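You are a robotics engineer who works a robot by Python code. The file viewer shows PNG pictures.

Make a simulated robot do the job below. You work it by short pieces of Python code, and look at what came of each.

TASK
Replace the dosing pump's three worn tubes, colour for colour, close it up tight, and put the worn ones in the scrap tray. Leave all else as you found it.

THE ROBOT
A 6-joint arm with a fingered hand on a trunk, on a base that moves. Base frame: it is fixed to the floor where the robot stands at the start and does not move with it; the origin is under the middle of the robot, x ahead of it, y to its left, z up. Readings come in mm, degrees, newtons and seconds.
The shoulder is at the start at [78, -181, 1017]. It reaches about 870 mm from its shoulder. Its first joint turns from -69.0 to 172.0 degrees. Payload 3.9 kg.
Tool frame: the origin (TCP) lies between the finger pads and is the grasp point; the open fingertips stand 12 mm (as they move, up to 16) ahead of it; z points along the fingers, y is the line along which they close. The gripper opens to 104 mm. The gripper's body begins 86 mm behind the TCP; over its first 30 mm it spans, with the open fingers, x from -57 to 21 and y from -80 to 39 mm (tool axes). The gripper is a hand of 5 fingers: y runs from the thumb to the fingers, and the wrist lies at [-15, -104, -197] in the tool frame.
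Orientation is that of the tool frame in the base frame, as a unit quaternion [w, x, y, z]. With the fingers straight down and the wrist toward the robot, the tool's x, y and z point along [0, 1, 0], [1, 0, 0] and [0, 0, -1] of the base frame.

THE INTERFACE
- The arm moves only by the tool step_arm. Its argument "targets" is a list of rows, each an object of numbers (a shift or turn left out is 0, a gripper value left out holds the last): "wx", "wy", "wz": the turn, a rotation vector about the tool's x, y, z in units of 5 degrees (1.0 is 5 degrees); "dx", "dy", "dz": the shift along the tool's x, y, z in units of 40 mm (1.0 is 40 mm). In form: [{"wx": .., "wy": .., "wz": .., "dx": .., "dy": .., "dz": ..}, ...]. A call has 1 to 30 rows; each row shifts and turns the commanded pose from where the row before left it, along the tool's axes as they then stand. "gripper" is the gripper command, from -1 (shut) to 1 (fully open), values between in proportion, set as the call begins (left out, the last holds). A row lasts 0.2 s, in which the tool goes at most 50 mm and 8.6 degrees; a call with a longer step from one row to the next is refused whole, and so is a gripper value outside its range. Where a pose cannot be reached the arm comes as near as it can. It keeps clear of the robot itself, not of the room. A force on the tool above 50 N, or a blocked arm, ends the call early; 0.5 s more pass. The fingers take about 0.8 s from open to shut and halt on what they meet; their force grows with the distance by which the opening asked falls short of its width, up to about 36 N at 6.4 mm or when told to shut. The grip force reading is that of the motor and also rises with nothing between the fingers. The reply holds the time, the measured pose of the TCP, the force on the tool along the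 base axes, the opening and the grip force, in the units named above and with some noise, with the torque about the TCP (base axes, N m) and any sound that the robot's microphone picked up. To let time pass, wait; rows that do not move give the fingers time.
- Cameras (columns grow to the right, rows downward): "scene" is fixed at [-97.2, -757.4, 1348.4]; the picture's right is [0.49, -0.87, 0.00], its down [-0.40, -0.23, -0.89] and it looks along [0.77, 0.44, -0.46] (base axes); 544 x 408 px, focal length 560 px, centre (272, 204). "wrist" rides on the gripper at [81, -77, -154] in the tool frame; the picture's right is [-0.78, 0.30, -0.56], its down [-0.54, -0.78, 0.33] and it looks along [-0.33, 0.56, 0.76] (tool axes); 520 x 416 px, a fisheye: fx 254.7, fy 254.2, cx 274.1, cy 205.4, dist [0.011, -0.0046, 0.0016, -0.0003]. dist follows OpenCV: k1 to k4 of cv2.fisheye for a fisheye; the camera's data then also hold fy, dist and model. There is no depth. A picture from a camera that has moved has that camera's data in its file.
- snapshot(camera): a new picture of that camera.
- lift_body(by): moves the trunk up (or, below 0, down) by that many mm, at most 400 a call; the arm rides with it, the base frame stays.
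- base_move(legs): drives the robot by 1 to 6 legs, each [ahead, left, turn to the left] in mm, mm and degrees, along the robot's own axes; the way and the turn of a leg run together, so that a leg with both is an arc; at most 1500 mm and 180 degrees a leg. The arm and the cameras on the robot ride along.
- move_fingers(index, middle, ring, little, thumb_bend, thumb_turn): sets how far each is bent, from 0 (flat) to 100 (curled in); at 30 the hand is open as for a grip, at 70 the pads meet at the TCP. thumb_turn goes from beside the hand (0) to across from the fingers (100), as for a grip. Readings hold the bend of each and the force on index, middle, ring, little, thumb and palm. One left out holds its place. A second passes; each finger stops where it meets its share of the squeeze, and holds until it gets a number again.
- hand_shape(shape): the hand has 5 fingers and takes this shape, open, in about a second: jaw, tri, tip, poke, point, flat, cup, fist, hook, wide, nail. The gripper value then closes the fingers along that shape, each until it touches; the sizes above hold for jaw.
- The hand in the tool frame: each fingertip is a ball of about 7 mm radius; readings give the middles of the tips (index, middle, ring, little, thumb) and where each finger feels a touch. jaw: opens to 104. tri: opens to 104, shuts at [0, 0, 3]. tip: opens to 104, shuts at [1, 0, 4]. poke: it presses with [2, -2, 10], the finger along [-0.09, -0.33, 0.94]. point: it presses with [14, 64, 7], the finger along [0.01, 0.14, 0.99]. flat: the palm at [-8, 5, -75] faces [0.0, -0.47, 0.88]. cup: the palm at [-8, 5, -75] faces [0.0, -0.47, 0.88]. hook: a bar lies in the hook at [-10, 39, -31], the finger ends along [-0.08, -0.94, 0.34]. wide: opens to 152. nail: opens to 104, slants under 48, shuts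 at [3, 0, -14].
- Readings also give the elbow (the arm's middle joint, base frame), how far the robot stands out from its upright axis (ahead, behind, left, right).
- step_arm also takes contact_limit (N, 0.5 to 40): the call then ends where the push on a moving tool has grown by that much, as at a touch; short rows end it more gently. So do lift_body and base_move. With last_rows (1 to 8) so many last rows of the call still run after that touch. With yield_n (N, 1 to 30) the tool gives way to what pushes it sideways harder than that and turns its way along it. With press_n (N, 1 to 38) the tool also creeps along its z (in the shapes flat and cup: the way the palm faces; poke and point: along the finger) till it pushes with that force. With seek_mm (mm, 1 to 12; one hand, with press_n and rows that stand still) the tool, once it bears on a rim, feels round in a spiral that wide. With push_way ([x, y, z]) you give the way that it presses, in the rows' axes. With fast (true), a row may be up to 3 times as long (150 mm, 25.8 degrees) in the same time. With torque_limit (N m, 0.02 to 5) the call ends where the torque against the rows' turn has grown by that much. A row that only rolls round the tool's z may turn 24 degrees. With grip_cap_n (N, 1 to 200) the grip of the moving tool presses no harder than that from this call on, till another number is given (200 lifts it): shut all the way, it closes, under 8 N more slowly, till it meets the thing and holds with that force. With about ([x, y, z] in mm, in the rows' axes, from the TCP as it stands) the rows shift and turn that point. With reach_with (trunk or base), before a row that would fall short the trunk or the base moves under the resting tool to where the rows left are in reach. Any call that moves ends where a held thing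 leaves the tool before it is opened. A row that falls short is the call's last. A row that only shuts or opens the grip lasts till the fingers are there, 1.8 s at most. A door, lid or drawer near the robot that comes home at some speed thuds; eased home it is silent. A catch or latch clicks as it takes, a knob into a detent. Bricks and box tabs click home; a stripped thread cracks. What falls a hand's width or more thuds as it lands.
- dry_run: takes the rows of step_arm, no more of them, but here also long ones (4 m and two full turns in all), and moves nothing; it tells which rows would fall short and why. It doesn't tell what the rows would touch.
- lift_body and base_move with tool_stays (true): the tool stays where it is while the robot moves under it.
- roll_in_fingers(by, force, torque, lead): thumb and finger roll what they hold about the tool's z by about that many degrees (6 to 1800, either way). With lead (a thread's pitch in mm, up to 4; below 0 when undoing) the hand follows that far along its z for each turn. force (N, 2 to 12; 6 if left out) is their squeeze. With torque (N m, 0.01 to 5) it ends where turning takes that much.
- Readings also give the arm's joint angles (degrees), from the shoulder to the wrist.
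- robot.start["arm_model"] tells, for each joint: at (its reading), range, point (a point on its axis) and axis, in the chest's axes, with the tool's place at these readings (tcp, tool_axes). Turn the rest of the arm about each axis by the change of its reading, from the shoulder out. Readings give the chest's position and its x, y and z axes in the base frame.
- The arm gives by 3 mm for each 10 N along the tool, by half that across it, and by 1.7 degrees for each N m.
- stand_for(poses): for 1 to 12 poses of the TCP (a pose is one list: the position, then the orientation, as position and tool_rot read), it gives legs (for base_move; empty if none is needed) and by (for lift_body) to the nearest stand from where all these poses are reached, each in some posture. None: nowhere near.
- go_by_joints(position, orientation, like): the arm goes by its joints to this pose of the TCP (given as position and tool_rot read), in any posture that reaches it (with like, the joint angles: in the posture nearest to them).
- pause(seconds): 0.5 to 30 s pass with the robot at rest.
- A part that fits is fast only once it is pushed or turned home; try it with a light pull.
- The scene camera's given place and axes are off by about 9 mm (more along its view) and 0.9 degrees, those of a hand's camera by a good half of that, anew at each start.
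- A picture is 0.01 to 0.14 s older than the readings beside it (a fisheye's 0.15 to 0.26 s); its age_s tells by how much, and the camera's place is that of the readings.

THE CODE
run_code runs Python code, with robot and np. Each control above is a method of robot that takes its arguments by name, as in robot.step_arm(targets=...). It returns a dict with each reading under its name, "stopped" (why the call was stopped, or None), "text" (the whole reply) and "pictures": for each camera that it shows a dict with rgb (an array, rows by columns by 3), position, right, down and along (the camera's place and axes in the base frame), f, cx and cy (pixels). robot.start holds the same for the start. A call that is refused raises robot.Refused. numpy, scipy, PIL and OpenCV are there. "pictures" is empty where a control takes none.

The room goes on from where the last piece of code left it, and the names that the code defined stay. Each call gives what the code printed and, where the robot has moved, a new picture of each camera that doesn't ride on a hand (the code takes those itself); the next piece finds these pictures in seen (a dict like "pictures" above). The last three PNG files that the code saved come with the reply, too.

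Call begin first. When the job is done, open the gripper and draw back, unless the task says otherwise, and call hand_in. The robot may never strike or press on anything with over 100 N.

Request:
begin()

```text
The code runs in /workdir/runs/start0.
time: 0.0
position: [299.8, -582.1, 1160.1]
tool_rot: [-0.001, 0.707, 0.708, 0.0]
force: [-0.5, 0.6, -0.5]
torque: [0.01, 0.0, -0.01]
gripper_width: 103.7
finger_force: 0.1
shape: jaw
bend: [30.0, 30.0, 30.0, 30.0, 30.0, 97.0]
finger forces: [0.0, 0.1, 0.1, 0.0, 0.1, 0.0]
fingertips: [[5.9, 57.8, 3.5], [-10.7, 58.9, 3.5], [-28.4, 59.3, 0.4], [-43.0, 57.0, -19.1], [-0.3, -59.2, 1.7]]
joint angles: [60.1, 114.9, 0.0, 85.7, 114.1, -99.8, -4.1]
elbow: [3.9, -483.5, 1138.4]
trunk travel left (down, up): [-139.0, 318.0]
robot x, y, heading: [-0.1, 1.6, 0.1]
stands out: [375.0, 291.0, 284.0, 644.0]
chest position: [40.2, -4.3, 1027.1]
chest axes: [[0.9653, 0.0011, -0.2612], [0.0, 1.0, 0.0043], [0.2612, -0.0042, 0.9653]]
at 0 s; pictures: scene
```

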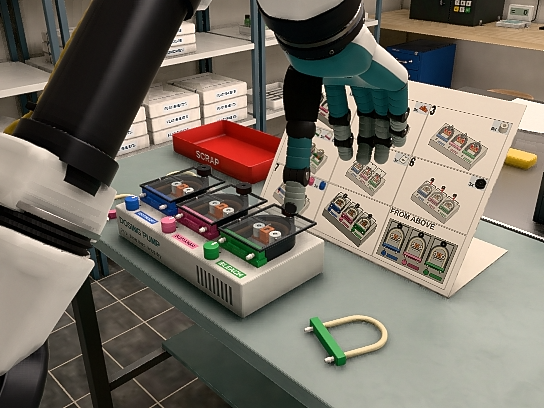

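```python
import os, json
from PIL import Image
print({k:v for k,v in robot.start.items() if k not in ('pictures','text')})
r=robot.snapshot(camera='wrist')
p=r['pictures']['wrist']
print({k:v for k,v in p.items() if k!='rgb'})
Image.fromarray(p['rgb']).resize((1040,832),Image.LANCZOS).save('w.png')
r=robot.snapshot(camera='scene')
p=r['pictures']['scene']
print({k:v for k,v in p.items() if k!='rgb'})
Image.fromarray(p['rgb']).resize((1632,1224),Image.LANCZOS).save('s.png')
print([m for m in dir(robot) if not m.startswith('_')])
```

```text
{'stopped': None, 'time': 0.0, 'position': [299.8, -582.1, 1160.1], 'tool_rot': [-0.001, 0.707, 0.708, 0.0], 'force': [-0.5, 0.6, -0.5], 'torque': [0.01, 0.0, -0.01], 'gripper_width': 103.7, 'finger_force': 0.1, 'shape': 'jaw', 'bend': [30.0, 30.0, 30.0, 30.0, 30.0, 97.0], 'finger forces': [0.0, 0.1, 0.1, 0.0, 0.1, 0.0], 'fingertips': [[5.9, 57.8, 3.5], [-10.7, 58.9, 3.5], [-28.4, 59.3, 0.4], [-43.0, 57.0, -19.1], [-0.3, -59.2, 1.7]], 'joint angles': [60.1, 114.9, 0.0, 85.7, 114.1, -99.8, -4.1], 'elbow': [3.9, -483.5, 1138.4], 'trunk travel left (down, up)': [-139.0, 318.0], 'robot x, y, heading': [-0.1, 1.6, 0.1], 'stands out': [375.0, 291.0, 284.0, 644.0], 'chest position': [40.2, -4.3, 1027.1], 'chest axes': [[0.9653, 0.0011, -0.2612], [0.0, 1.0, 0.0043], [0.2612, -0.0042, 0.9653]], 'arm_model': {'at': [60.09, 114.86, 0.0, 85.68, 114.1, -99.8, -4.14], 'range': [[-66.0, 170.0], [-23.0, 147.0], [0.0, 0.0], [2.0, 144.0], [-164.0, 164.0], [-115.0, 115.0], [-172.0, 172.0]], 'point': [[38.6, -107.2, 1.3], [38.6, -176.9, 1.6], [2.3, -266.8, 22.7], [-67.6, -476.6, 98.0], [-34.1, -510.0, 187.8], [59.7, -585.0, 366.3], [103.1, -585.3, 332.5]], 'axis': [[-0.0011, -1.0, 0.0042], [-0.4977, -0.0031, -0.8673], [0.0, 0.0, 0.0], [-0.7865, 0.4232,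 0.4499], [0.4688, -0.0652, 0.8809], [-0.0459, -0.9977, -0.0495], [0.7894, -0.0059, -0.6138]], 'slides': [False, False, False, False, False, False, False], 'tcp': [212.0, -571.5, 203.1], 'tool_axes': [[0.0016, 1.0, -0.0075], [0.9653, 0.0004, 0.2611], [0.2611, -0.0077, -0.9653]]}}
{'position': array([ 222.9, -501. , 1314.7]), 'right': array([ 0.297 , -0.776 ,  0.5563]), 'down': array([-0.7772, -0.5349, -0.3313]), 'along': array([ 0.5548, -0.3339, -0.7621]), 'f': 254.7, 'cx': 274.1, 'cy': 205.4, 'fy': 254.2, 'dist': array([ 0.011 , -0.0046,  0.0016, -0.0003]), 'model': 'fisheye', 'age_s': 0.197}
{'position': array([ -97.2, -757.4, 1348.4]), 'right': array([ 0.4946, -0.8691,  0.    ]), 'down': array([-0.3973, -0.2261, -0.8894]), 'along': array([ 0.773 ,  0.4399, -0.4571]), 'f': 560.5, 'cx': 272.0, 'cy': 204.0, 'age_s': 0.085}
['Refused', 'start']
at 0 s; pictures: w.png, s.png
```

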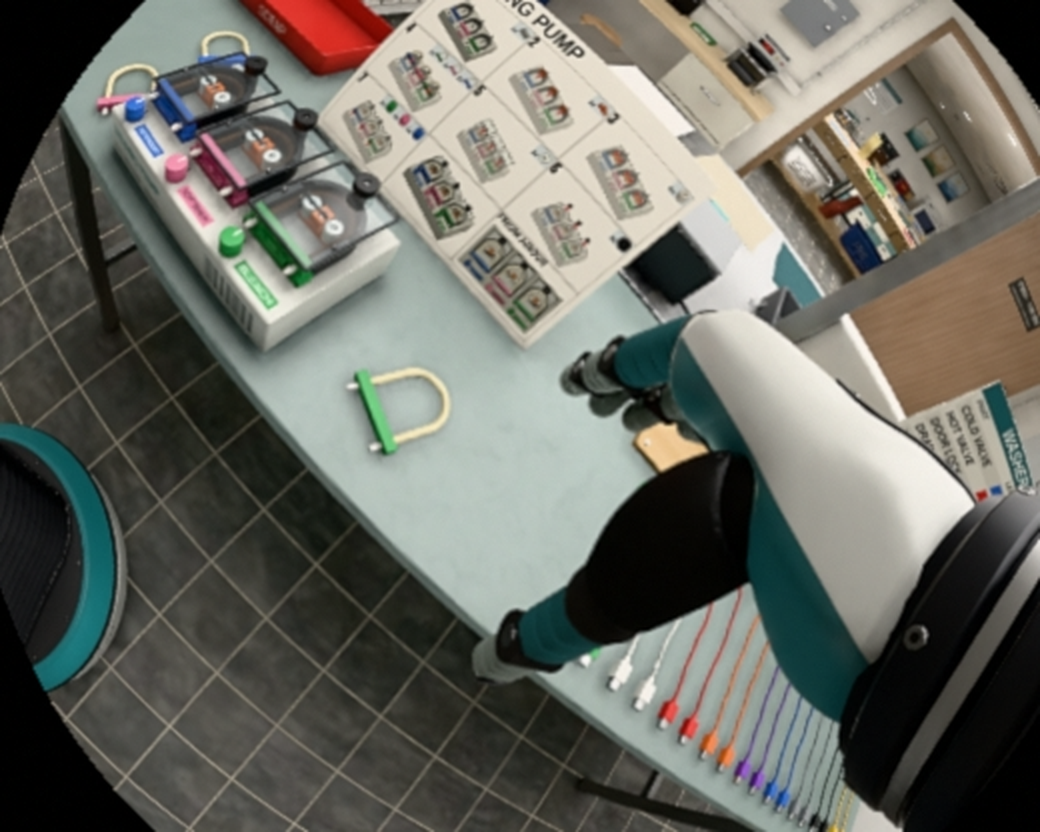

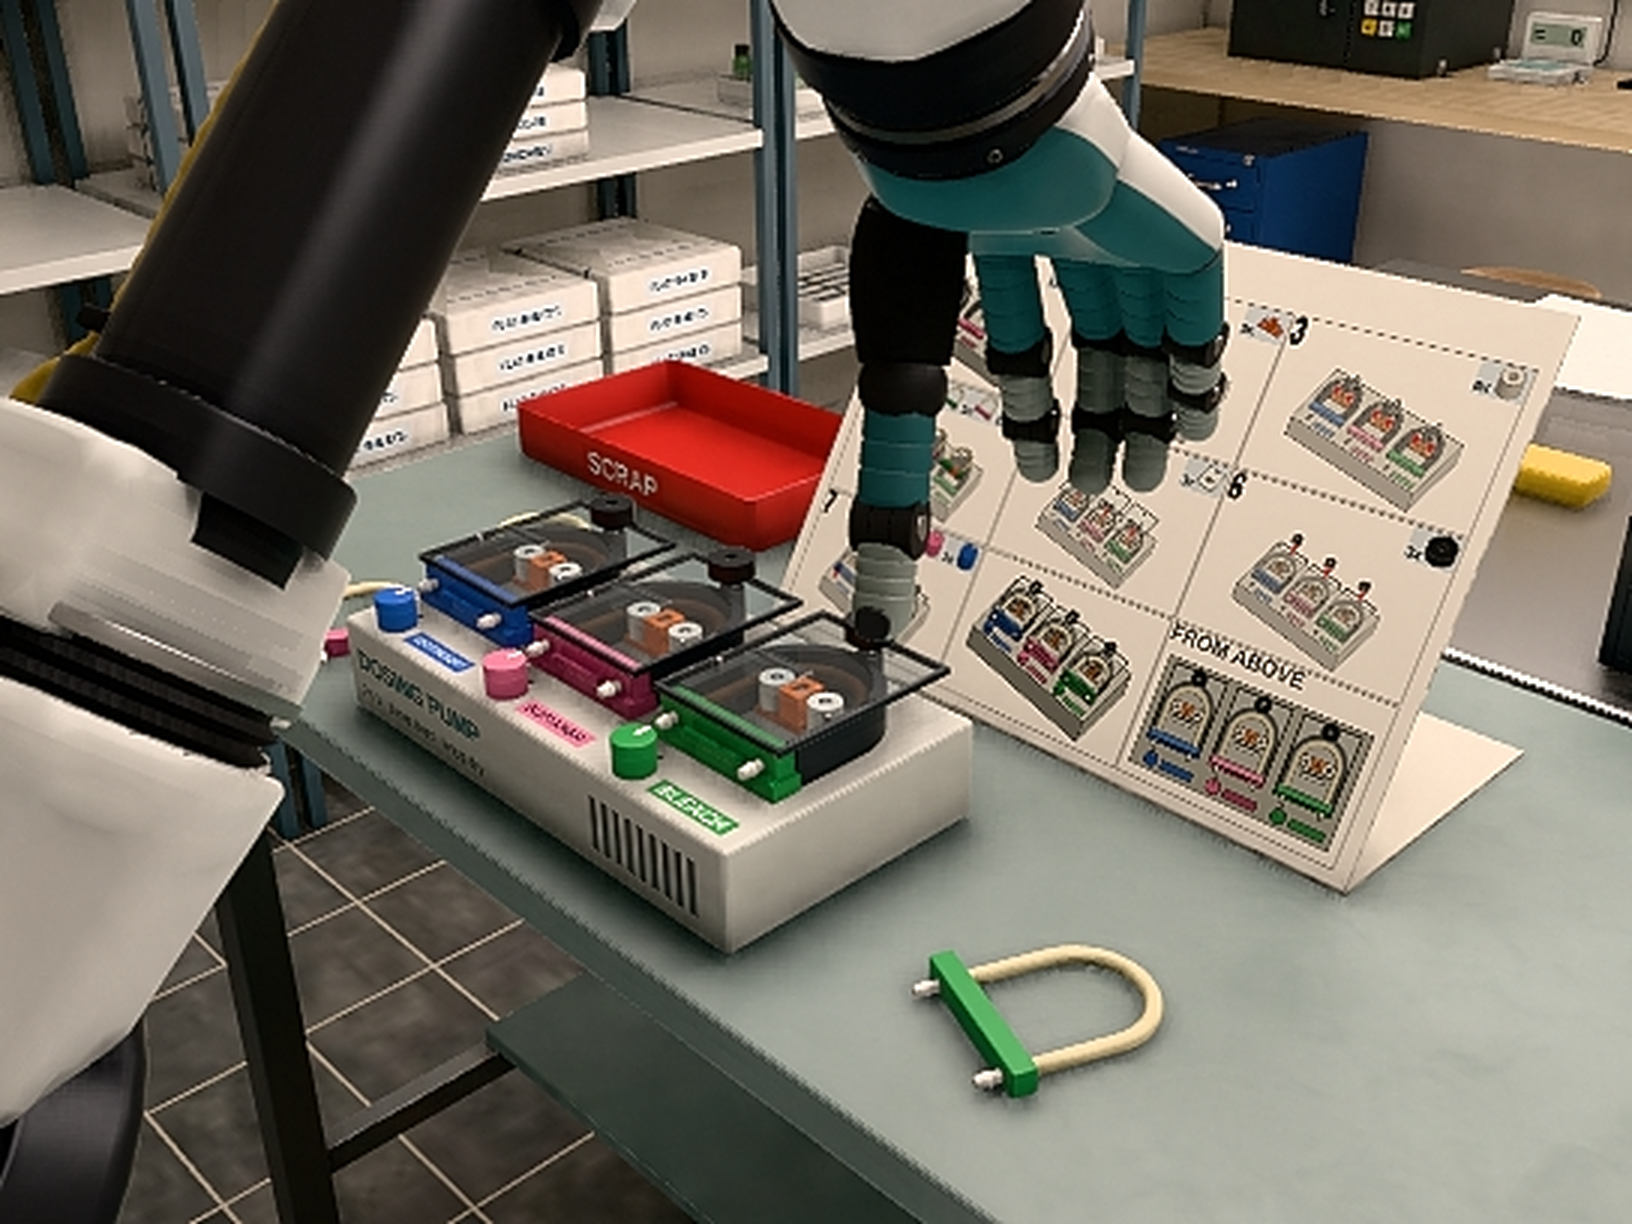

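```python
import cv2, time
from scipy.spatial.transform import Rotation as Rot
from PIL import ImageDraw
np.set_printoptions(precision=2,suppress=True,linewidth=160)
def q2R(q): return Rot.from_quat([q[1],q[2],q[3],q[0]]).as_matrix()
def R2q(R):
    q=Rot.from_matrix(R).as_quat(); return [q[3],q[0],q[1],q[2]]
def camR(p): return np.array([p['right'],p['down'],p['along']]).T
def ray(p,u,v):
    if p.get('model')=='fisheye':
        K=np.array([[p['f'],0,p['cx']],[0,p['fy'],p['cy']],[0,0,1.]])
        xd=(u-p['cx'])/p['f']; yd=(v-p['cy'])/p['fy']; td=np.hypot(xd,yd); t=td; k=p['dist']
        for _ in range(10):
            t=td/(1+k[0]*t**2+k[1]*t**4+k[2]*t**6+k[3]*t**8)
        d=np.array([np.sin(t)*xd/max(td,1e-9),np.sin(t)*yd/max(td,1e-9),np.cos(t)])
    else:
        d=np.array([(u-p['cx'])/p['f'],(v-p['cy'])/p['f'],1.]); d/=np.linalg.norm(d)
    return np.array(p['position'],float),camR(p)@d
def proj(p,X):
    X=np.asarray(X,float); c=(X-np.array(p['position']))@camR(p)
    if p.get('model')=='fisheye':
        r=np.hypot(c[...,0],c[...,1]); t=np.arctan2(r,c[...,2]); k=p['dist']
        td=t*(1+k[0]*t**2+k[1]*t**4+k[2]*t**6+k[3]*t**8); s=td/np.maximum(r,1e-9)
        return np.stack([p['cx']+p['f']*c[...,0]*s,p['cy']+p['fy']*c[...,1]*s],-1)
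    return np.stack([p['cx']+p['f']*c[...,0]/c[...,2],p['cy']+p['f']*c[...,1]/c[...,2]],-1)
def tri(obs):
    A=np.zeros((3,3));b=np.zeros(3);rs=[]
    for p,u,v in obs:
        o,d=ray(p,u,v);M=np.eye(3)-np.outer(d,d);A+=M;b+=M@o;rs.append((o,M))
    X=np.linalg.solve(A,b)
    return X,[round(float(np.linalg.norm(M@(X-o))),1) for o,M in rs]
def onz(p,u,v,z):
    o,d=ray(p,u,v); return o+d*(z-o[2])/d[2]
W0=robot.snapshot(camera='wrist')['pictures']['wrist']; S0=p
pts={'pump corner bottom':((265,349),(728,952)),'pump corner top':((268,318),(728,850)),'card corner':((526,347),(1345,892)),
'green knob':((232,237),(633,738)),'screw g':((366,183),(868,622)),'screw p':((306,117),(730,558)),'screw b':((256,64),(612,503)),
'green bar end':((389,447),(1022,1070)),'tray corner':((320,72),(756,550))}
for k,(a,b) in pts.items(): print(k,tri([(W0,a[0]/2-.25,a[1]/2-.25),(S0,b[0]/3-.33,b[1]/3-.33)]))
```

```text
pump corner bottom (array([ 438.57, -401.53,  835.67]), [1.7, 1.7])
pump corner top (array([ 441.94, -398.67,  891.37]), [3.7, 3.7])
card corner (array([ 632.54, -648.42,  837.37]), [0.8, 0.8])
green knob (array([ 478.3 , -321.58,  910.2 ]), [2.6, 2.6])
screw g (array([ 610.65, -385.29,  931.63]), [0.8, 0.8])
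screw p (array([ 649.16, -272.78,  927.33]), [1.3, 1.3])
screw b (array([ 683.77, -161.39,  925.51]), [2.6, 2.6])
green bar end (array([ 418.45, -561.26,  849.15]), [2.6, 2.6])
tray corner (array([ 906.15, -131.03,  795.12]), [1.1, 1.1])
at 0 s; pictures: none, as the robot has not moved
```

```python
print(tri([(W0,710/2,192/2),(S0,1580/3,320/3)]))
for k,a in {'edge1':(65,125),'edge2':(270,425),'edge3':(480,635),'pinkbar':(125,100),'bluebar':(222,60),'pump back r':(398,268),'pump fl':(115,148)}.items(): print(k,onz(W0,a[0]/2,a[1]/2,836))
for k,a in {'edge1':(290,735),'edge2':(990,1215),'tray1':(756,550),'tray2':(525,465),'card l':(780,650),'pump br':(968,820),'pump fl':(358,708),'card foot':(1522,752)}.items(): print(k,onz(S0,a[0]/3,a[1]/3,836))
last=robot.snapshot(camera='wrist')
def upd(r):
    global last
    if 'position' in r: last=r
    return r
def pose(): return np.array(last['position'],float),q2R(last['tool_rot'])
def brief(r=None):
    r=r or last
    print('t',r.get('time'),'pos',r.get('position'),'F',r.get('force'),'T',r.get('torque'),'w',r.get('gripper_width'),'ff',r.get('finger forces'),'stop',r.get('stopped'))
def mkrows(p0,R0,p1,R1,step=40,astep=7,n=None):
    dp=np.asarray(p1,float)-p0; rv=Rot.from_matrix(R0.T@R1).as_rotvec()
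    if n is None: n=int(max(1,np.ceil(np.linalg.norm(dp)/step),np.ceil(np.degrees(np.linalg.norm(rv))/astep)))
    rows=[];R=R0.copy();dR=Rot.from_rotvec(rv/n).as_matrix();w=np.degrees(rv/n)/5
    for i in range(n):
        d=R.T@dp/n/40
        rows.append(dict(dx=float(d[0]),dy=float(d[1]),dz=float(d[2]),wx=float(w[0]),wy=float(w[1]),wz=float(w[2])))
        R=R@dR
    return rows
Rdown=np.array([[0,1,0],[1,0,0],[0,0,-1.]]).T
def Rz(a): return Rot.from_euler('z',a,degrees=True).as_matrix()
def Rx(a): return Rot.from_euler('x',a,degrees=True).as_matrix()
def Ry(a): return Rot.from_euler('y',a,degrees=True).as_matrix()
def dry(p1,R1=None):
    p0,R0=pose(); R1=R0 if R1 is None else R1
    r=robot.dry_run(targets=mkrows(p0,R0,p1,R1)[:30]); print(r['text']); return r
dry([450,-300,1150],Rdown)
print(last.keys())
```

```text
(array([ 769.37, -688.31, 1099.8 ]), [2.7, 2.7])
edge1 [513.81  20.71 836.  ]
edge2 [ 374.27 -449.38  836.  ]
edge3 [ 291.75 -728.94  836.  ]
pinkbar [596.9   -7.47 836.  ]
bluebar [755.77 -39.31 836.  ]
pump back r [ 619.18 -462.78  836.  ]
pump fl [529.28 -72.93 836.  ]
edge1 [481.01 -75.16 836.  ]
edge2 [ 352.91 -579.86  836.  ]
tray1 [ 832.67 -178.65  836.  ]
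tray2 [878.22  66.65 836.  ]
card l [ 711.81 -270.56  836.  ]
pump br [ 597.21 -456.2   836.  ]
pump fl [523.88 -87.78 836.  ]
card foot [ 816.93 -703.21  836.  ]
Traceback (most recent call last):
  File "code3", line 30, in <module>
    dry([450,-300,1150],Rdown)
    ~~~^^^^^^^^^^^^^^^^^^^^^^^
  File "code3", line 28, in dry
    p0,R0=pose(); R1=R0 if R1 is None else R1
          ~~~~^^
  File "code3", line 10, in pose
    def pose(): return np.array(last['position'],float),q2R(last['tool_rot'])
                                ~~~~^^^^^^^^^^^^
KeyError: 'position'
at 0 s; pictures: none, as the robot has not moved
```

```python
print(last.keys(), last['text'])
upd(robot.pause(seconds=0.5)); brief()
r=dry([450,-300,1150],Rdown); print(r.keys())
```

```text
dict_keys(['stopped', 'text', 'taken', 'pictures']) taken
t 0.5 pos [300.0, -581.1, 1160.8] F [0.4, 0.2, 0.1] T [0.04, 0.01, 0.0] w 103.7 ff [0.0, 0.1, 0.0, 0.0, 0.1, 0.1] stop None
would fall short: row 7, 8 (row 7: joint 2 at its end (1 is at the shoulder); short by 38.0 mm and 0.0 degrees; the last pose is in reach with the trunk moved by 50.0 mm; with reach_with the robot looks for a place from which the rows are in reach)
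fingertips at the last pose, as now bent (base frame): [[507.0, -294.0, 1149.0], [508.0, -311.0, 1148.0], [508.0, -328.0, 1152.0], [506.0, -343.0, 1171.0], [390.0, -299.0, 1150.0]]
dict_keys(['stopped', 'text', 'would fall short', 'fingertips at the last pose, as now bent (base frame)', 'pictures'])
at 1 s; pictures: scene
```

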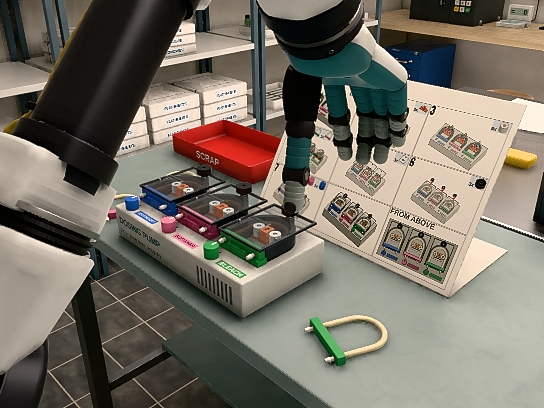

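```python
r=upd(robot.lift_body(by=180,tool_stays=True)); print(r['text'])
for P in ([450,-300,1150],[450,-400,1100],[500,-200,1050],[620,-160,950],[420,-560,850],[600,0,850],[850,-60,950]):
    print(P); 
    p0,R0=pose(); rr=robot.dry_run(targets=mkrows(p0,R0,P,Rz(-15)@Rdown)[:30]); print(rr['would fall short'])
```

```text
time: 1.6
position: [299.6, -580.5, 1161.0]
tool_rot: [-0.001, 0.707, 0.708, 0.0]
force: [0.7, -0.5, 0.3]
torque: [-0.08, -0.01, 0.03]
gripper_width: 103.7
finger_force: 0.1
shape: jaw
bend: [30.0, 30.0, 30.0, 30.0, 30.0, 97.0]
finger forces: [0.0, 0.0, 0.0, 0.0, 0.0, 0.1]
fingertips: [[5.9, 57.8, 3.5], [-10.7, 58.9, 3.5], [-28.4, 59.3, 0.4], [-43.0, 57.0, -19.1], [-0.3, -59.2, 1.7]]
joint angles: [68.9, 102.8, 0.0, 90.9, 102.9, -108.5, 0.8]
elbow: [29.7, -505.0, 1107.6]
out of reach, approached as far as the arm can: row 1
trunk travel left (down, up): [-160.0, 297.0]
robot x, y, heading: [-0.1, 1.6, 0.1]
stands out: [375.0, 291.0, 284.0, 644.0]
chest position: [31.5, -4.4, 1049.4]
chest axes: [[0.9731, 0.001, -0.2302], [0.0, 1.0, 0.0044], [0.2302, -0.0043, 0.9731]]
[450, -300, 1150]
row 7, 8 (row 7: joint 2 at its end (1 is at the shoulder); short by 34.0 mm and 2.0 degrees; the last pose is in reach with the trunk moved by 50.0 mm; with reach_with the robot looks for a place from which the rows are in reach)
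[450, -400, 1100]
Traceback (most recent call last):
  File "code5", line 5, in <module>
    p0,R0=pose(); rr=robot.dry_run(targets=mkrows(p0,R0,P,Rz(-15)@Rdown)[:30]); print(rr['would fall short'])
                                                                                      ~~^^^^^^^^^^^^^^^^^^^^
KeyError: 'would fall short'
at 2 s; pictures: scene
```

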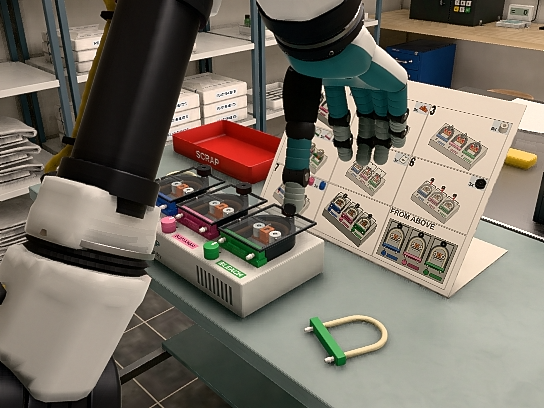

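```python
AM=robot.start['arm_model']
AT=np.array(AM['at']);RG=np.array(AM['range']);PT=np.array(AM['point']);AX=np.array(AM['axis'])
def fk(q,chest=None,full=False):
    cp,cR=chest if chest is not None else (np.array(last['chest position']),np.array(last['chest axes']).T)
    R=np.eye(3);t=np.zeros(3);js=[]
    for i in range(7):
        js.append(cp+cR@(R@PT[i]+t))
        if i==2: continue
        Ri=Rot.from_rotvec(AX[i]/np.linalg.norm(AX[i])*np.radians(q[i]-AT[i])).as_matrix()
        t=t+R@(PT[i]-Ri@PT[i]);R=R@Ri
    P=cp+cR@(R@np.array(AM['tcp'])+t);RR=cR@R@np.array(AM['tool_axes']).T
    return (P,RR,js) if full else (P,RR)
print(fk(last['joint angles']),pose())
from scipy.optimize import least_squares
IDX=[0,1,3,4,5,6]
def ik(P,R,q0=None,chest=None):
    q0=np.array(last['joint angles'] if q0 is None else q0,float)
    def f(x):
        q=np.zeros(7);q[IDX]=x;p,r=fk(q,chest)
        return np.r_[p-P,Rot.from_matrix(R.T@r).as_rotvec()*300]
    x0=np.clip(q0[IDX],RG[IDX,0]+.1,RG[IDX,1]-.1)
    s=least_squares(f,x0,bounds=(RG[IDX,0],RG[IDX,1]),max_nfev=60)
    q=np.zeros(7);q[IDX]=s.x
    return q,float(np.linalg.norm(s.fun))
for P in ([450,-300,1150],[450,-400,1100],[500,-200,1050],[610,-385,940],[620,-160,950],[420,-560,850],[600,0,850],[850,-60,950]):
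    for yaw in (-15,15,45):
        q,e=ik(np.array(P),Rz(yaw)@Rdown); print(P,yaw,q.round(0),round(e,1),fk(q,full=True)[2][3].round(0))
```

```text
(array([ 297.25, -576.01, 1164.37]), array([[ 0.,  1., -0.],
       [ 1., -0., -0.],
       [-0., -0., -1.]])) (array([ 299.6, -580.5, 1161. ]), array([[-0.,  1., -0.],
       [ 1.,  0.,  0.],
       [ 0., -0., -1.]]))
[450, -300, 1150] -15 [ 34. 147.   0. 125. 123. -46.  46.] 52.7 [  -2. -361. 1311.]
[450, -300, 1150] 15 [  79.   61.    0.  126.   92. -115.   34.] 65.4 [ 227. -471. 1002.]
[450, -300, 1150] 45 [  82.   57.    0.  116.  104. -115.   12.] 55.7 [ 249. -458. 1004.]
[450, -400, 1100] -15 [ 30. 134.   0. 118. 112. -57.  43.] 0.0 [  32. -420. 1269.]
[450, -400, 1100] 15 [  73.   66.    0.  114.   87. -115.   19.] 17.3 [ 199. -484. 1001.]
[450, -400, 1100] 45 [  76.   66.    0.  105.  103. -115.   -6.] 25.2 [ 204. -483. 1005.]
[500, -200, 1050] -15 [ 18. 147.   0. 141.  75. -29.  96.] 77.0 [  77. -361. 1320.]
[500, -200, 1050] 15 [  64.   43.    0.  135.   74. -115.   36.] 81.1 [ 275. -408.  911.]
[500, -200, 1050] 45 [  69.   38.    0.  125.   86. -115.   13.] 55.0 [ 300. -387.  919.]
[610, -385, 940] -15 [-13. 147.   0. 105.  98. -22.  62.] 1.4 [ 220. -361. 1276.]
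[610, -385, 940] 15 [  68.   32.    0.   92.   42. -110.   -7.] 0.0 [ 315. -357.  903.]
[610, -385, 940] 45 [  75.   34.    0.   79.   58. -114.  -34.] 0.0 [ 326. -364.  937.]
[620, -160, 950] -15 [-10. 147.   0. 125.  33. -19. 131.] 110.2 [ 206. -361. 1285.]
[620, -160, 950] 15 [  70.   -8.    0.   97.    1. -115.   -9.] 19.3 [ 359. -136.  884.]
[620, -160, 950] 45 [  72.    3.    0.   92.   34. -115.  -22.] 34.1 [ 366. -201.  893.]
[420, -560, 850] -15 [ 18.  87.   0.  98.  76. -69.  24.] 79.8 [ 100. -512. 1027.]
[420, -560, 850] 15 [ 14.  94.   0.  84. 111. -64. -26.] 60.6 [  99. -511. 1065.]
[420, -560, 850] 45 [ 12.  97.   0.  77. 130. -73. -63.] 19.4 [ 100. -510. 1079.]
[600, 0, 850] -15 [  63.  -23.    0.   84.  -23. -104.   16.] 97.6 [320. -52. 866.]
[600, 0, 850] 15 [  59.  -23.    0.   93.   -8. -105.   -9.] 60.2 [309. -52. 851.]
[600, 0, 850] 45 [  60.  -23.    0.   94.    5. -111.  -29.] 17.4 [310. -52. 852.]
[850, -60, 950] -15 [106. -16.   0.   7. -20. -63.  34.] 48.4 [ 385.  -89. 1088.]
[850, -60, 950] 15 [106. -12.   0.  11.   2. -62.  -2.] 46.3 [ 391. -112. 1089.]
[850, -60, 950] 45 [106.  -8.   0.  15.  21. -70. -36.] 67.8 [ 395. -134. 1088.]
at 2 s; pictures: none, as the robot has not moved
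```

```python
r=upd(robot.lift_body(by=200)); print(r['text'])
def ikall(P,R,chest=None,n=14,seed=0):
    rs=np.random.RandomState(seed);out=[]
    for i in range(n):
        q0=np.array(last['joint angles']) if i==0 else rs.uniform(RG[:,0],RG[:,1]+1e-9)
        q,e=ik(np.array(P,float),R,q0,chest)
        if e<2 and not any(np.abs(q-o).max()<3 for o in out): out.append(q)
    return out
def margin(q): return float(np.min(np.minimum(q-RG[:,0],RG[:,1]-q)[IDX]))
for P in ([450,-300,1150],[610,-385,940],[650,-272,940],[683,-160,940],[420,-560,850],[600,0,850],[850,-60,950]):
    for yaw in (-15,30,75):
        print(P,yaw,[(q.round(0).tolist(),round(margin(q))) for q in ikall(P,Rz(yaw)@Rdown,n=8)])
```

```text
time: 4.9
position: [297.3, -582.1, 1360.4]
tool_rot: [0.0, 0.706, 0.708, -0.001]
force: [-0.1, 0.3, 0.5]
torque: [0.0, -0.02, -0.02]
gripper_width: 103.7
finger_force: 0.1
shape: jaw
bend: [30.0, 30.0, 30.0, 30.0, 30.0, 97.0]
finger forces: [0.1, 0.0, 0.1, 0.1, 0.0, 0.0]
fingertips: [[5.9, 57.8, 3.5], [-10.7, 58.9, 3.5], [-28.4, 59.3, 0.4], [-43.0, 57.0, -19.1], [-0.3, -59.2, 1.7]]
joint angles: [40.5, 110.0, 0.0, 88.4, 109.7, -92.6, -1.7]
elbow: [-32.1, -491.4, 1362.7]
trunk travel left (down, up): [-360.0, 97.0]
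robot x, y, heading: [-0.1, 1.6, 0.1]
stands out: [374.0, 292.0, 284.0, 645.0]
chest position: [-24.4, -5.8, 1257.1]
chest axes: [[0.9997, 0.0002, -0.0263], [0.0, 1.0, 0.0046], [0.0263, -0.0046, 0.9996]]
[450, -300, 1150] -15 [([-9.0, 139.0, 0.0, 134.0, 69.0, -37.0, 92.0], 8), ([-12.0, 143.0, 0.0, 111.0, -76.0, 32.0, -126.0], 4)]
[450, -300, 1150] 30 [([41.0, 45.0, 0.0, 124.0, 70.0, -110.0, 8.0], 5), ([-12.0, 123.0, 0.0, 104.0, -42.0, 35.0, 150.0], 22), ([-12.0, 146.0, 0.0, 116.0, 161.0, -21.0, -31.0], 1)]
[450, -300, 1150] 75 [([-26.0, 131.0, 0.0, 91.0, -6.0, 59.0, 84.0], 16)]
[610, -385, 940] -15 [([39.0, 18.0, 0.0, 78.0, 9.0, -80.0, 10.0], 35), ([-63.0, 147.0, 0.0, 81.0, 22.0, -5.0, 137.0], 0)]
[610, -385, 940] 30 [([46.0, 26.0, 0.0, 66.0, 43.0, -84.0, -37.0], 31), ([49.0, 34.0, 0.0, 46.0, -127.0, 76.0, 125.0], 37)]
[610, -385, 940] 75 []
[650, -272, 940] -15 [([44.0, 2.0, 0.0, 71.0, -7.0, -78.0, 13.0], 25)]
[650, -272, 940] 30 [([50.0, 11.0, 0.0, 65.0, 29.0, -83.0, -32.0], 32), ([51.0, 22.0, 0.0, 50.0, -139.0, 74.0, 134.0], 25)]
[650, -272, 940] 75 []
[683, -160, 940] -15 [([50.0, -11.0, 0.0, 57.0, -20.0, -72.0, 21.0], 12)]
[683, -160, 940] 30 [([55.0, -2.0, 0.0, 56.0, 16.0, -77.0, -28.0], 21), ([56.0, 10.0, 0.0, 45.0, -151.0, 70.0, 141.0], 13)]
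[683, -160, 940] 75 []
[420, -560, 850] -15 [([-10.0, 62.0, 0.0, 93.0, 47.0, -45.0, 24.0], 51)]
[420, -560, 850] 30 [([9.0, 60.0, 0.0, 73.0, 87.0, -64.0, -52.0], 51), ([15.0, 57.0, 0.0, 45.0, -86.0, 67.0, 101.0], 43)]
[420, -560, 850] 75 []
[600, 0, 850] -15 []
[600, 0, 850] 30 [([35.0, -22.0, 0.0, 69.0, -5.0, -69.0, -23.0], 1)]
[600, 0, 850] 75 [([50.0, -13.0, 0.0, 49.0, 25.0, -83.0, -66.0], 10), ([52.0, -3.0, 0.0, 35.0, -145.0, 76.0, 101.0], 19)]
[850, -60, 950] -15 []
[850, -60, 950] 30 []
[850, -60, 950] 75 []
at 5 s; pictures: scene
```

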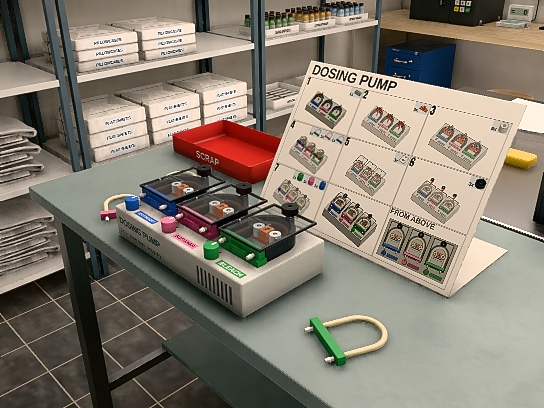

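```python
def snap(cam,n=1):
    ps=[robot.snapshot(camera=cam)['pictures'][cam] for i in range(n)]
    p=dict(ps[-1]); p['rgb']=np.mean([x['rgb'].astype(float) for x in ps],0).round().astype(np.uint8)
    p['tcp']=pose()
    return p
def crop(p,box,k,name,grid=False):
    im=Image.fromarray(p['rgb']).crop(box); im=im.resize((im.width*k,im.height*k),Image.BICUBIC)
    if grid:
        d=ImageDraw.Draw(im)
        for u in range((box[0]//grid+1)*grid,box[2],grid):
            x=(u-box[0]+.5)*k; d.line([x,0,x,8],fill=(255,255,0)); d.text((x+2,8),str(u),fill=(255,255,0))
        for v in range((box[1]//grid+1)*grid,box[3],grid):
            y=(v-box[1]+.5)*k; d.line([0,y,8,y],fill=(255,255,0)); d.text((10,y-5),str(v),fill=(255,255,0))
    im.save(name); return im
SREF=snap('scene',6)
crop(SREF,(260,50,530,300),5,'a.png',20);crop(SREF,(90,150,340,330),6,'b.png',20)
```

```text
at 5 s; pictures: a.png, b.png
```

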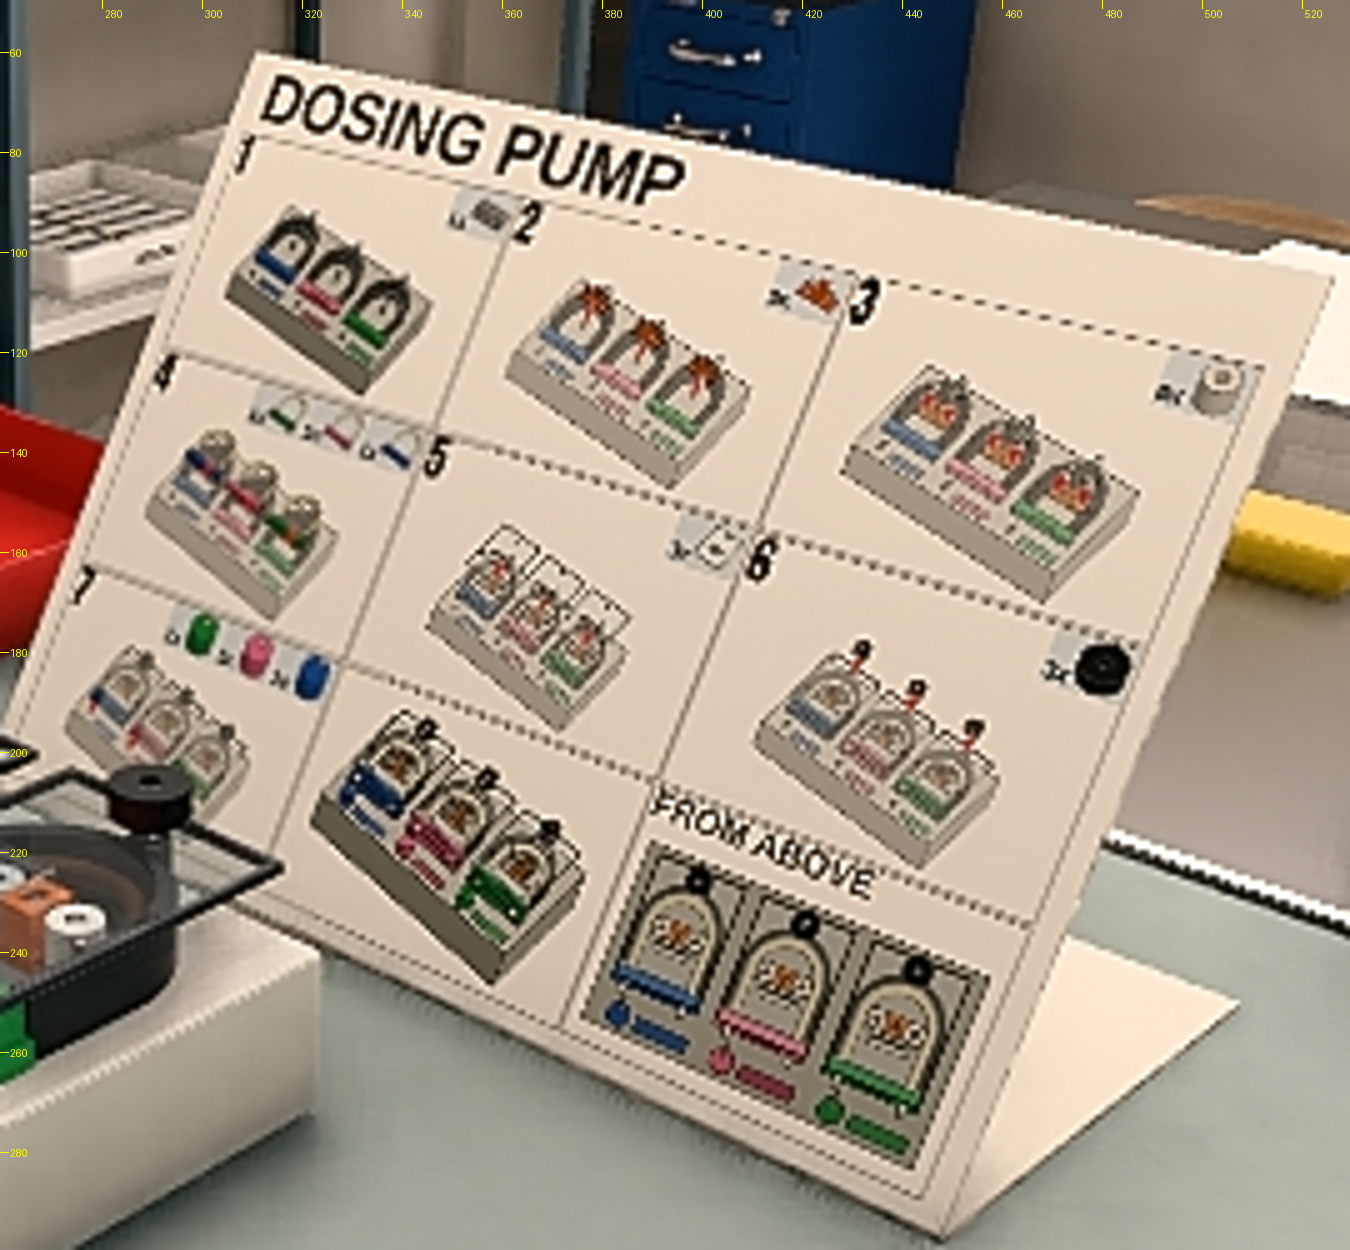

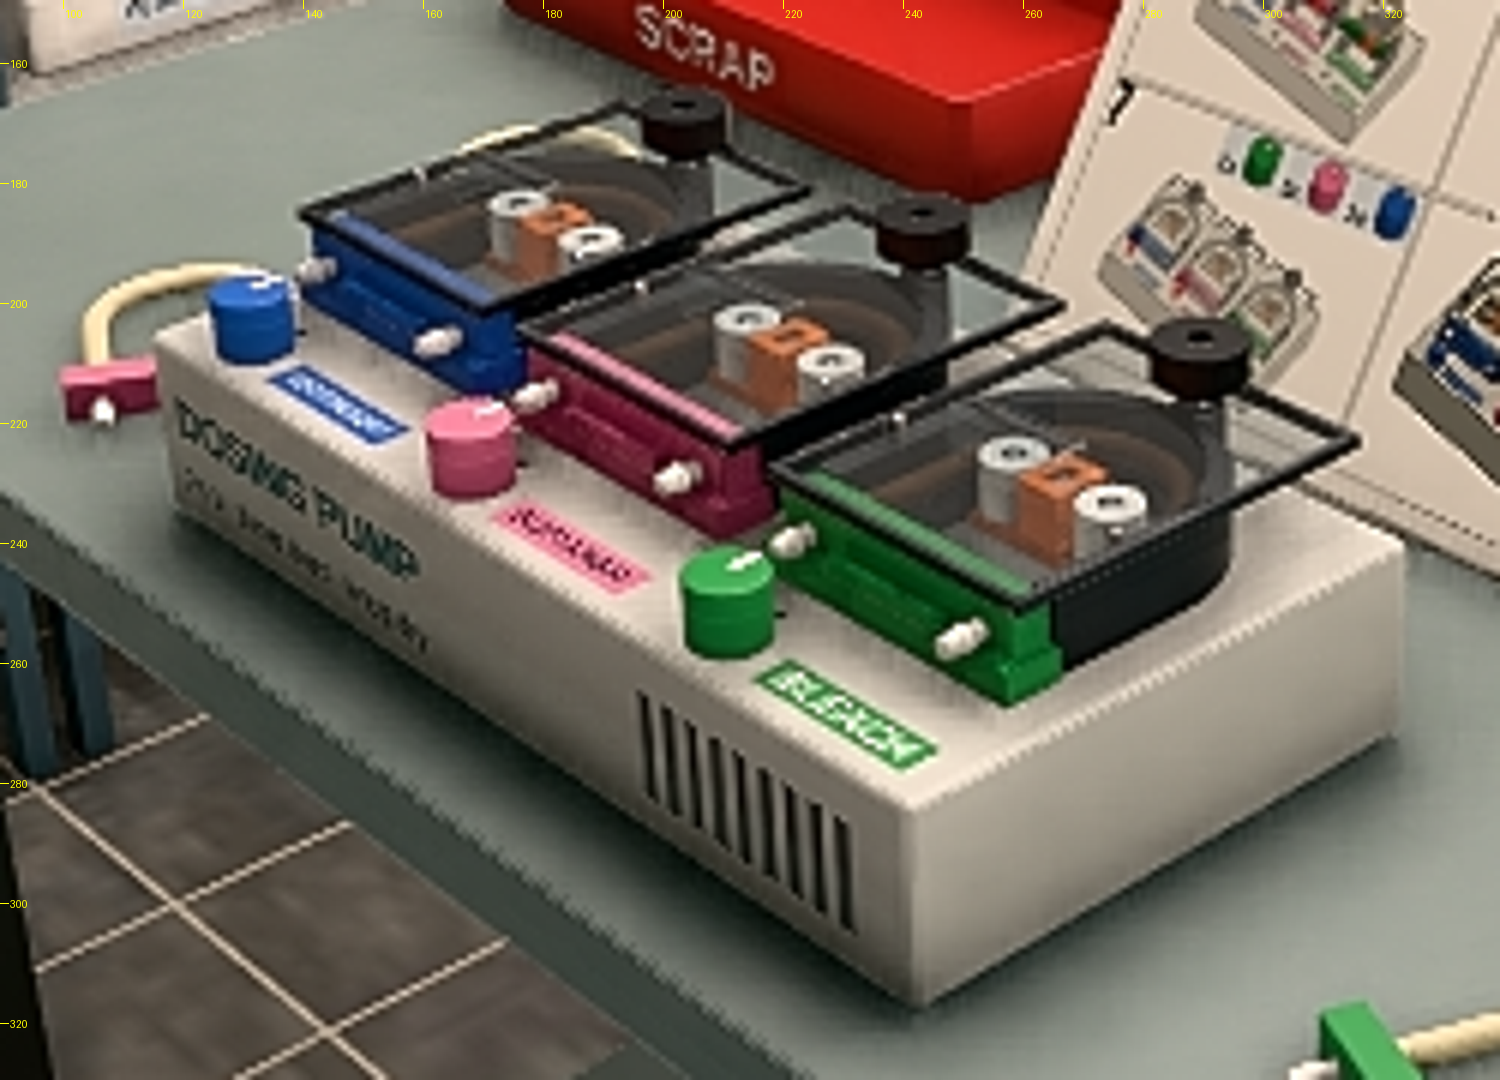

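```python
def chk(p1,R1=None,verbose=True,n=6):
    p0,R0=pose(); R1=R0 if R1 is None else R1; q=np.array(last['joint angles'])
    rv=Rot.from_matrix(R0.T@R1).as_rotvec(); worst=0;mm=999
    for s in np.linspace(0,1,n+1)[1:]:
        q,e=ik(p0+(np.array(p1)-p0)*s,R0@Rot.from_rotvec(rv*s).as_matrix(),q); worst=max(worst,e);mm=min(mm,margin(q))
    js=fk(q,full=True)[2]
    if verbose: print('ik err',round(worst,1),'min margin',round(mm),'q',q.round(0),'elbow',js[3].round(0),'wrist',js[5].round(0))
    return worst,mm
def mv(p1,R1=None,step=40,astep=7,settle=0,check=True,quiet=False,**kw):
    p0,R0=pose(); R1=R0 if R1 is None else R1
    rows=mkrows(p0,R0,p1,R1,step,astep)
    if check and (np.linalg.norm(np.array(p1)-p0)>25 or len(rows)>3):
        w,m=chk(p1,R1,verbose=False)
        if w>3: chk(p1,R1); raise RuntimeError('not reachable')
    rows+= [{}]*0+[dict(dx=0)]*settle
    while rows:
        r=upd(robot.step_arm(targets=rows[:30],**kw)); rows=rows[30:]
        if r['stopped']: break
    extra=[l for l in r['text'].split('\n') if l.split(':')[0] not in KNOWN]
    if not quiet: brief(r)
    if extra: print('  >>',extra)
    return r
KNOWN=set(['time','position','tool_rot','force','torque','gripper_width','finger_force','shape','bend','finger forces','fingertips','joint angles','elbow','trunk travel left (down, up)','robot x, y, heading','stands out','chest position','chest axes'])
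def show(r):
    upd(r); brief(r)
    extra=[l for l in r['text'].split('\n') if l.split(':')[0] not in KNOWN]
    if extra: print('  >>',extra)
    return r
chk([500,-450,1150],Rz(-15)@Rdown)
mv([500,-450,1150],Rz(-15)@Rdown)
chk([540,-380,1020])
mv([540,-380,1020]); upd(robot.pause(seconds=0.5))
W1=snap('wrist',3); crop(W1,(0,0,520,416),3,'w.png',20)
```

```text
ik err 6.3 min margin 6 q [  45.   44.    0.  105.   37. -109.   20.] elbow [ 200. -411. 1103.] wrist [ 395. -437. 1347.]
ik err 6.3 min margin 6 q [  45.   44.    0.  105.   37. -109.   20.] elbow [ 200. -411. 1103.] wrist [ 395. -437. 1347.]
Traceback (most recent call last):
  File "code9", line 31, in <module>
    mv([500,-450,1150],Rz(-15)@Rdown)
    ~~^^^^^^^^^^^^^^^^^^^^^^^^^^^^^^^
  File "code9", line 15, in mv
    if w>3: chk(p1,R1); raise RuntimeError('not reachable')
                        ^^^^^^^^^^^^^^^^^^^^^^^^^^^^^^^^^^^
RuntimeError: not reachable
at 5 s; pictures: none, as the robot has not moved
```

```python
chk([340,-560,1150],Rz(-15)@Rdown)
mv([340,-560,1150],Rz(-15)@Rdown)
chk([540,-380,1030])
mv([540,-380,1030]); upd(robot.pause(seconds=0.5)); print(last['text'])
W1=snap('wrist',3); crop(W1,(0,0,520,416),3,'w.png',20)
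```

```text
ik err 83.7 min margin 6 q [ 24.  88.   0.  98.  80. -88.  21.] elbow [  46. -513. 1257.] wrist [ 330. -563. 1387.]
ik err 83.7 min margin 6 q [ 24.  88.   0.  98.  80. -88.  21.] elbow [  46. -513. 1257.] wrist [ 330. -563. 1387.]
Traceback (most recent call last):
  File "code10", line 3, in <module>
    mv([340,-560,1150],Rz(-15)@Rdown)
    ~~^^^^^^^^^^^^^^^^^^^^^^^^^^^^^^^
  File "code9", line 15, in mv
    if w>3: chk(p1,R1); raise RuntimeError('not reachable')
                        ^^^^^^^^^^^^^^^^^^^^^^^^^^^^^^^^^^^
RuntimeError: not reachable
at 5 s; pictures: none, as the robot has not moved
```

```python
for P in ([480,-560,1300],[520,-520,1250],[550,-480,1200]): chk(P,Rz(-15)@Rdown)
mv([520,-520,1250],Rz(-15)@Rdown)
chk([540,-380,1030])
mv([540,-380,1030]); upd(robot.pause(seconds=0.5)); print(last['text'])
W1=snap('wrist',3); crop(W1,(0,0,520,416),3,'w.png',20)
```

```text
ik err 0.0 min margin 12 q [-10. 135.   0.  77. 132. -51.   7.] elbow [  89. -417. 1481.] wrist [ 375. -547. 1497.]
ik err 0.0 min margin 8 q [-17. 139.   0.  83. 131. -41.  15.] elbow [ 121. -402. 1483.] wrist [ 415. -507. 1447.]
ik err 0.0 min margin 4 q [-24. 143.   0.  88. 127. -31.  25.] elbow [ 153. -384. 1482.] wrist [ 445. -467. 1397.]
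t 7.5 pos [521.9, -517.1, 1251.9] F [0.0, 0.4, -0.1] T [0.01, -0.03, 0.03] w 103.9 ff [0.1, 0.0, 0.0, 0.1, 0.0, 0.0] stop None
  >> ["joints allow a turn about the tool's z of: [40.0, -20.0]"]
ik err 0.0 min margin 10 q [-38. 135.   0. 109.  48. -22. 101.] elbow [ 188. -415. 1418.] wrist [ 435. -367. 1227.]
t 10.2 pos [538.7, -380.1, 1031.2] F [-0.2, -0.9, 0.2] T [0.03, 0.0, 0.0] w 103.9 ff [0.0, 0.0, 0.0, 0.1, 0.0, 0.0] stop None
  >> ["joints allow a turn about the tool's z of: [20.0, -20.0]"]
time: 10.7
position: [538.6, -380.6, 1031.3]
tool_rot: [0.001, 0.793, 0.609, 0.001]
force: [-0.3, -0.8, 0.0]
mean force: [0.21, -0.12, 0.38]
torque: [-0.01, 0.03, -0.03]
gripper_width: 103.9
finger_force: 0.1
shape: jaw
bend: [30.0, 30.0, 30.0, 30.0, 30.0, 97.0]
finger forces: [0.1, 0.0, 0.0, 0.1, 0.0, 0.0]
fingertips: [[5.9, 57.8, 3.5], [-10.7, 58.9, 3.5], [-28.4, 59.3, 0.4], [-43.0, 57.0, -19.1], [-0.3, -59.2, 1.7]]
joint angles: [-36.9, 134.6, 0.0, 110.1, 48.8, -23.2, 99.7]
elbow: [185.5, -415.6, 1420.8]
trunk travel left (down, up): [-360.0, 97.0]
robot x, y, heading: [-0.1, 1.6, 0.1]
stands out: [612.0, 291.0, 284.0, 497.0]
chest position: [-22.2, -4.3, 1255.8]
chest axes: [[0.9996, 0.0001, -0.0277], [0.0, 1.0, 0.0035], [0.0277, -0.0035, 0.9996]]
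at 11 s; pictures: scene, w.png
```

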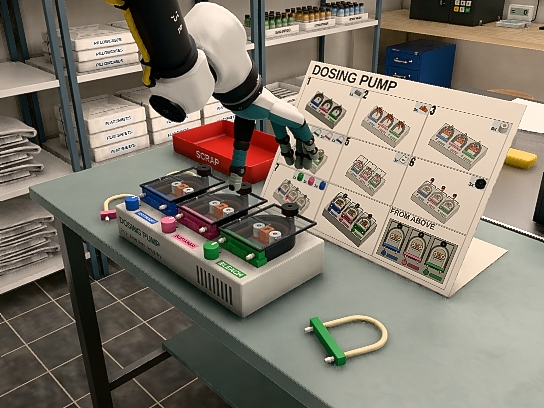

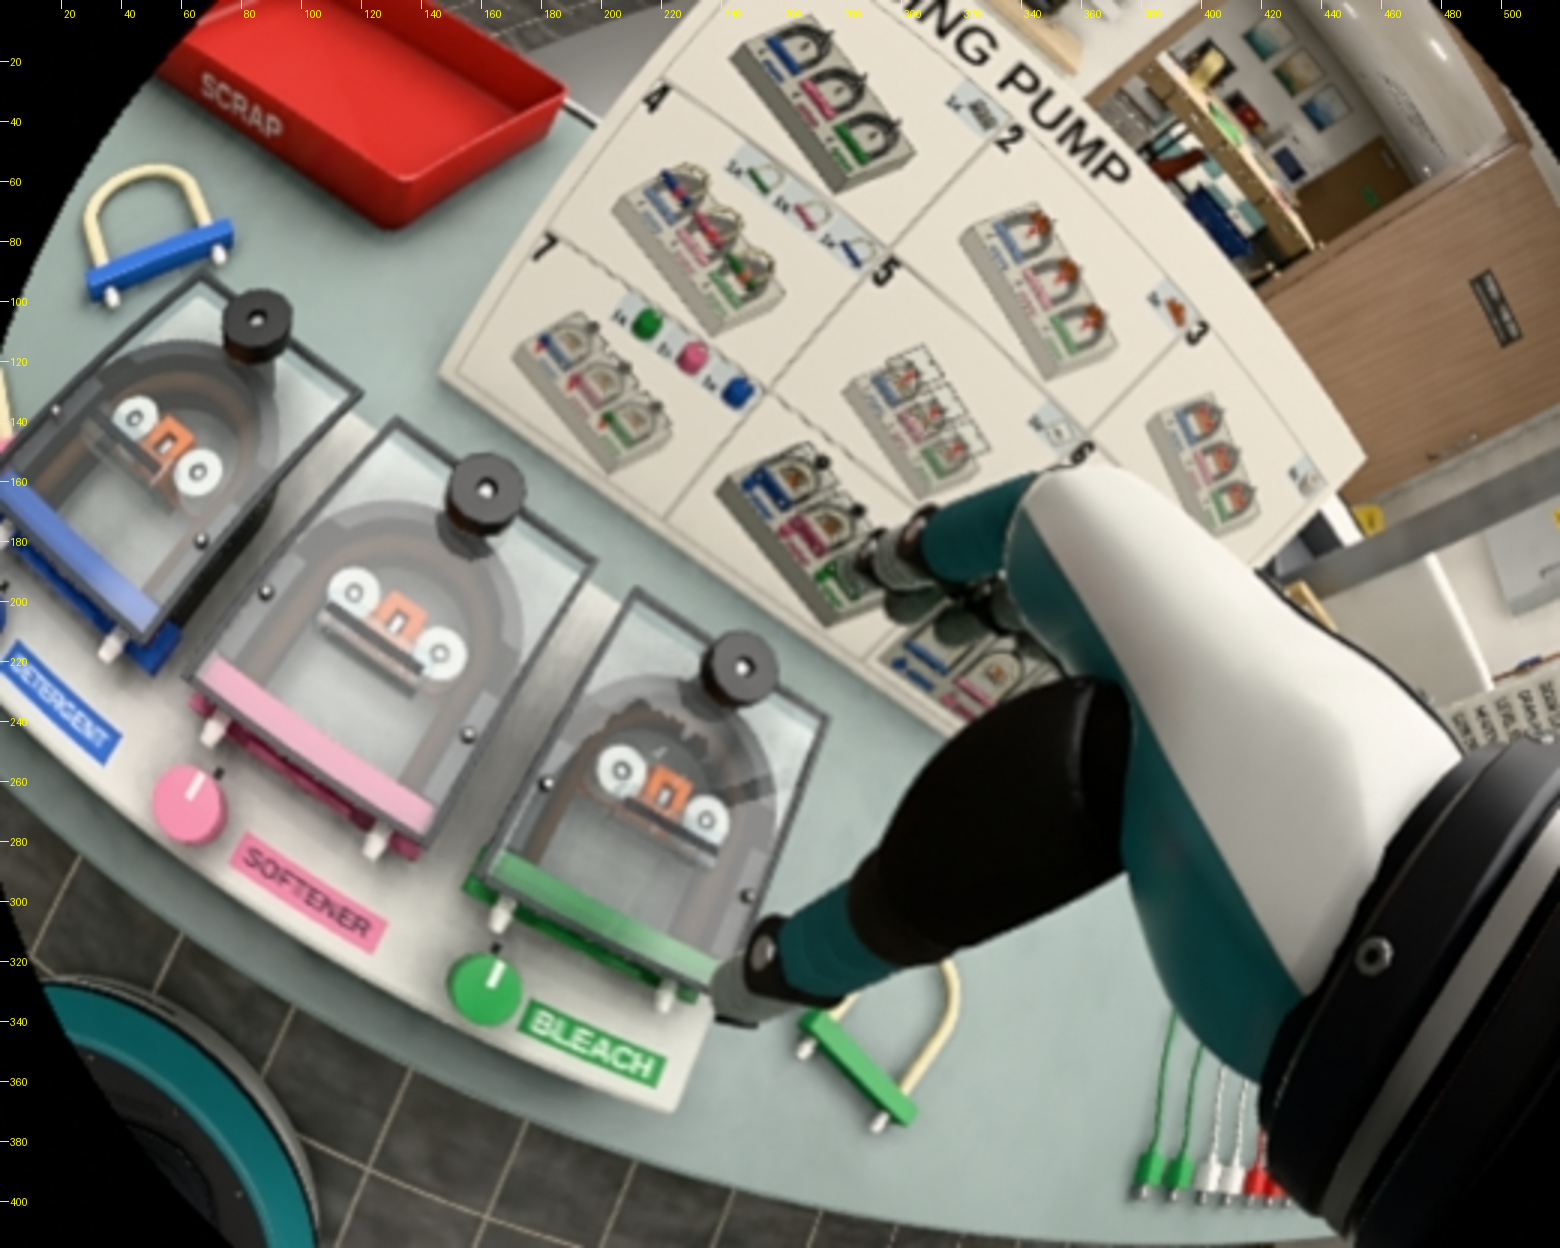

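```python
R15=Rz(-15)@Rdown
print(ikall([500,-380,1120],R15))
mv([490,-390,1140])
q=ik(np.array([500,-380,1120.]),R15,[40,30,0,105,20,-100,20])[0];print(q)
r=show(robot.go_by_joints(position=[500,-380,1120],orientation=R2q(R15),like=q.tolist()))
print(last['joint angles'],last['elbow'],last['chest position'])
upd(robot.pause(seconds=0.5))
W2=snap('wrist',3); crop(W2,(0,0,520,416),3,'w.png',20)
```

```text
[array([-17.77, 130.18,   0.  , 119.17,  70.94, -34.02,  76.91]), array([  41.28,   31.65,    0.  ,  113.09,   25.14, -114.81,   21.1 ]), array([ -20.47,  132.96,    0.  ,   95.81,  -72.17,   30.84, -143.83]), array([  42.3 ,   52.08,    0.  ,   99.1 , -135.97,  101.26, -162.34])]
t 12.0 pos [490.7, -388.9, 1141.0] F [-0.7, -0.1, 0.1] T [-0.01, 0.0, 0.0] w 103.9 ff [0.0, 0.1, 0.0, 0.1, 0.0, 0.0] stop None
  >> ["joints allow a turn about the tool's z of: [30.0, -20.0]"]
[  41.32   31.58    0.    113.04   25.06 -114.82   21.04]
t 12.9 pos [501.1, -381.5, 1119.9] F [1.0, 0.9, 0.2] T [0.0, -0.03, 0.0] w 103.9 ff [0.0, 0.1, 0.1, 0.0, 0.1, 0.0] stop None
[-17.2, 130.5, 0.0, 119.8, 70.8, -34.4, 77.4] [113.6, -432.4, 1448.6] [-22.5, -4.3, 1255.8]
at 13 s; pictures: scene, w.png
```

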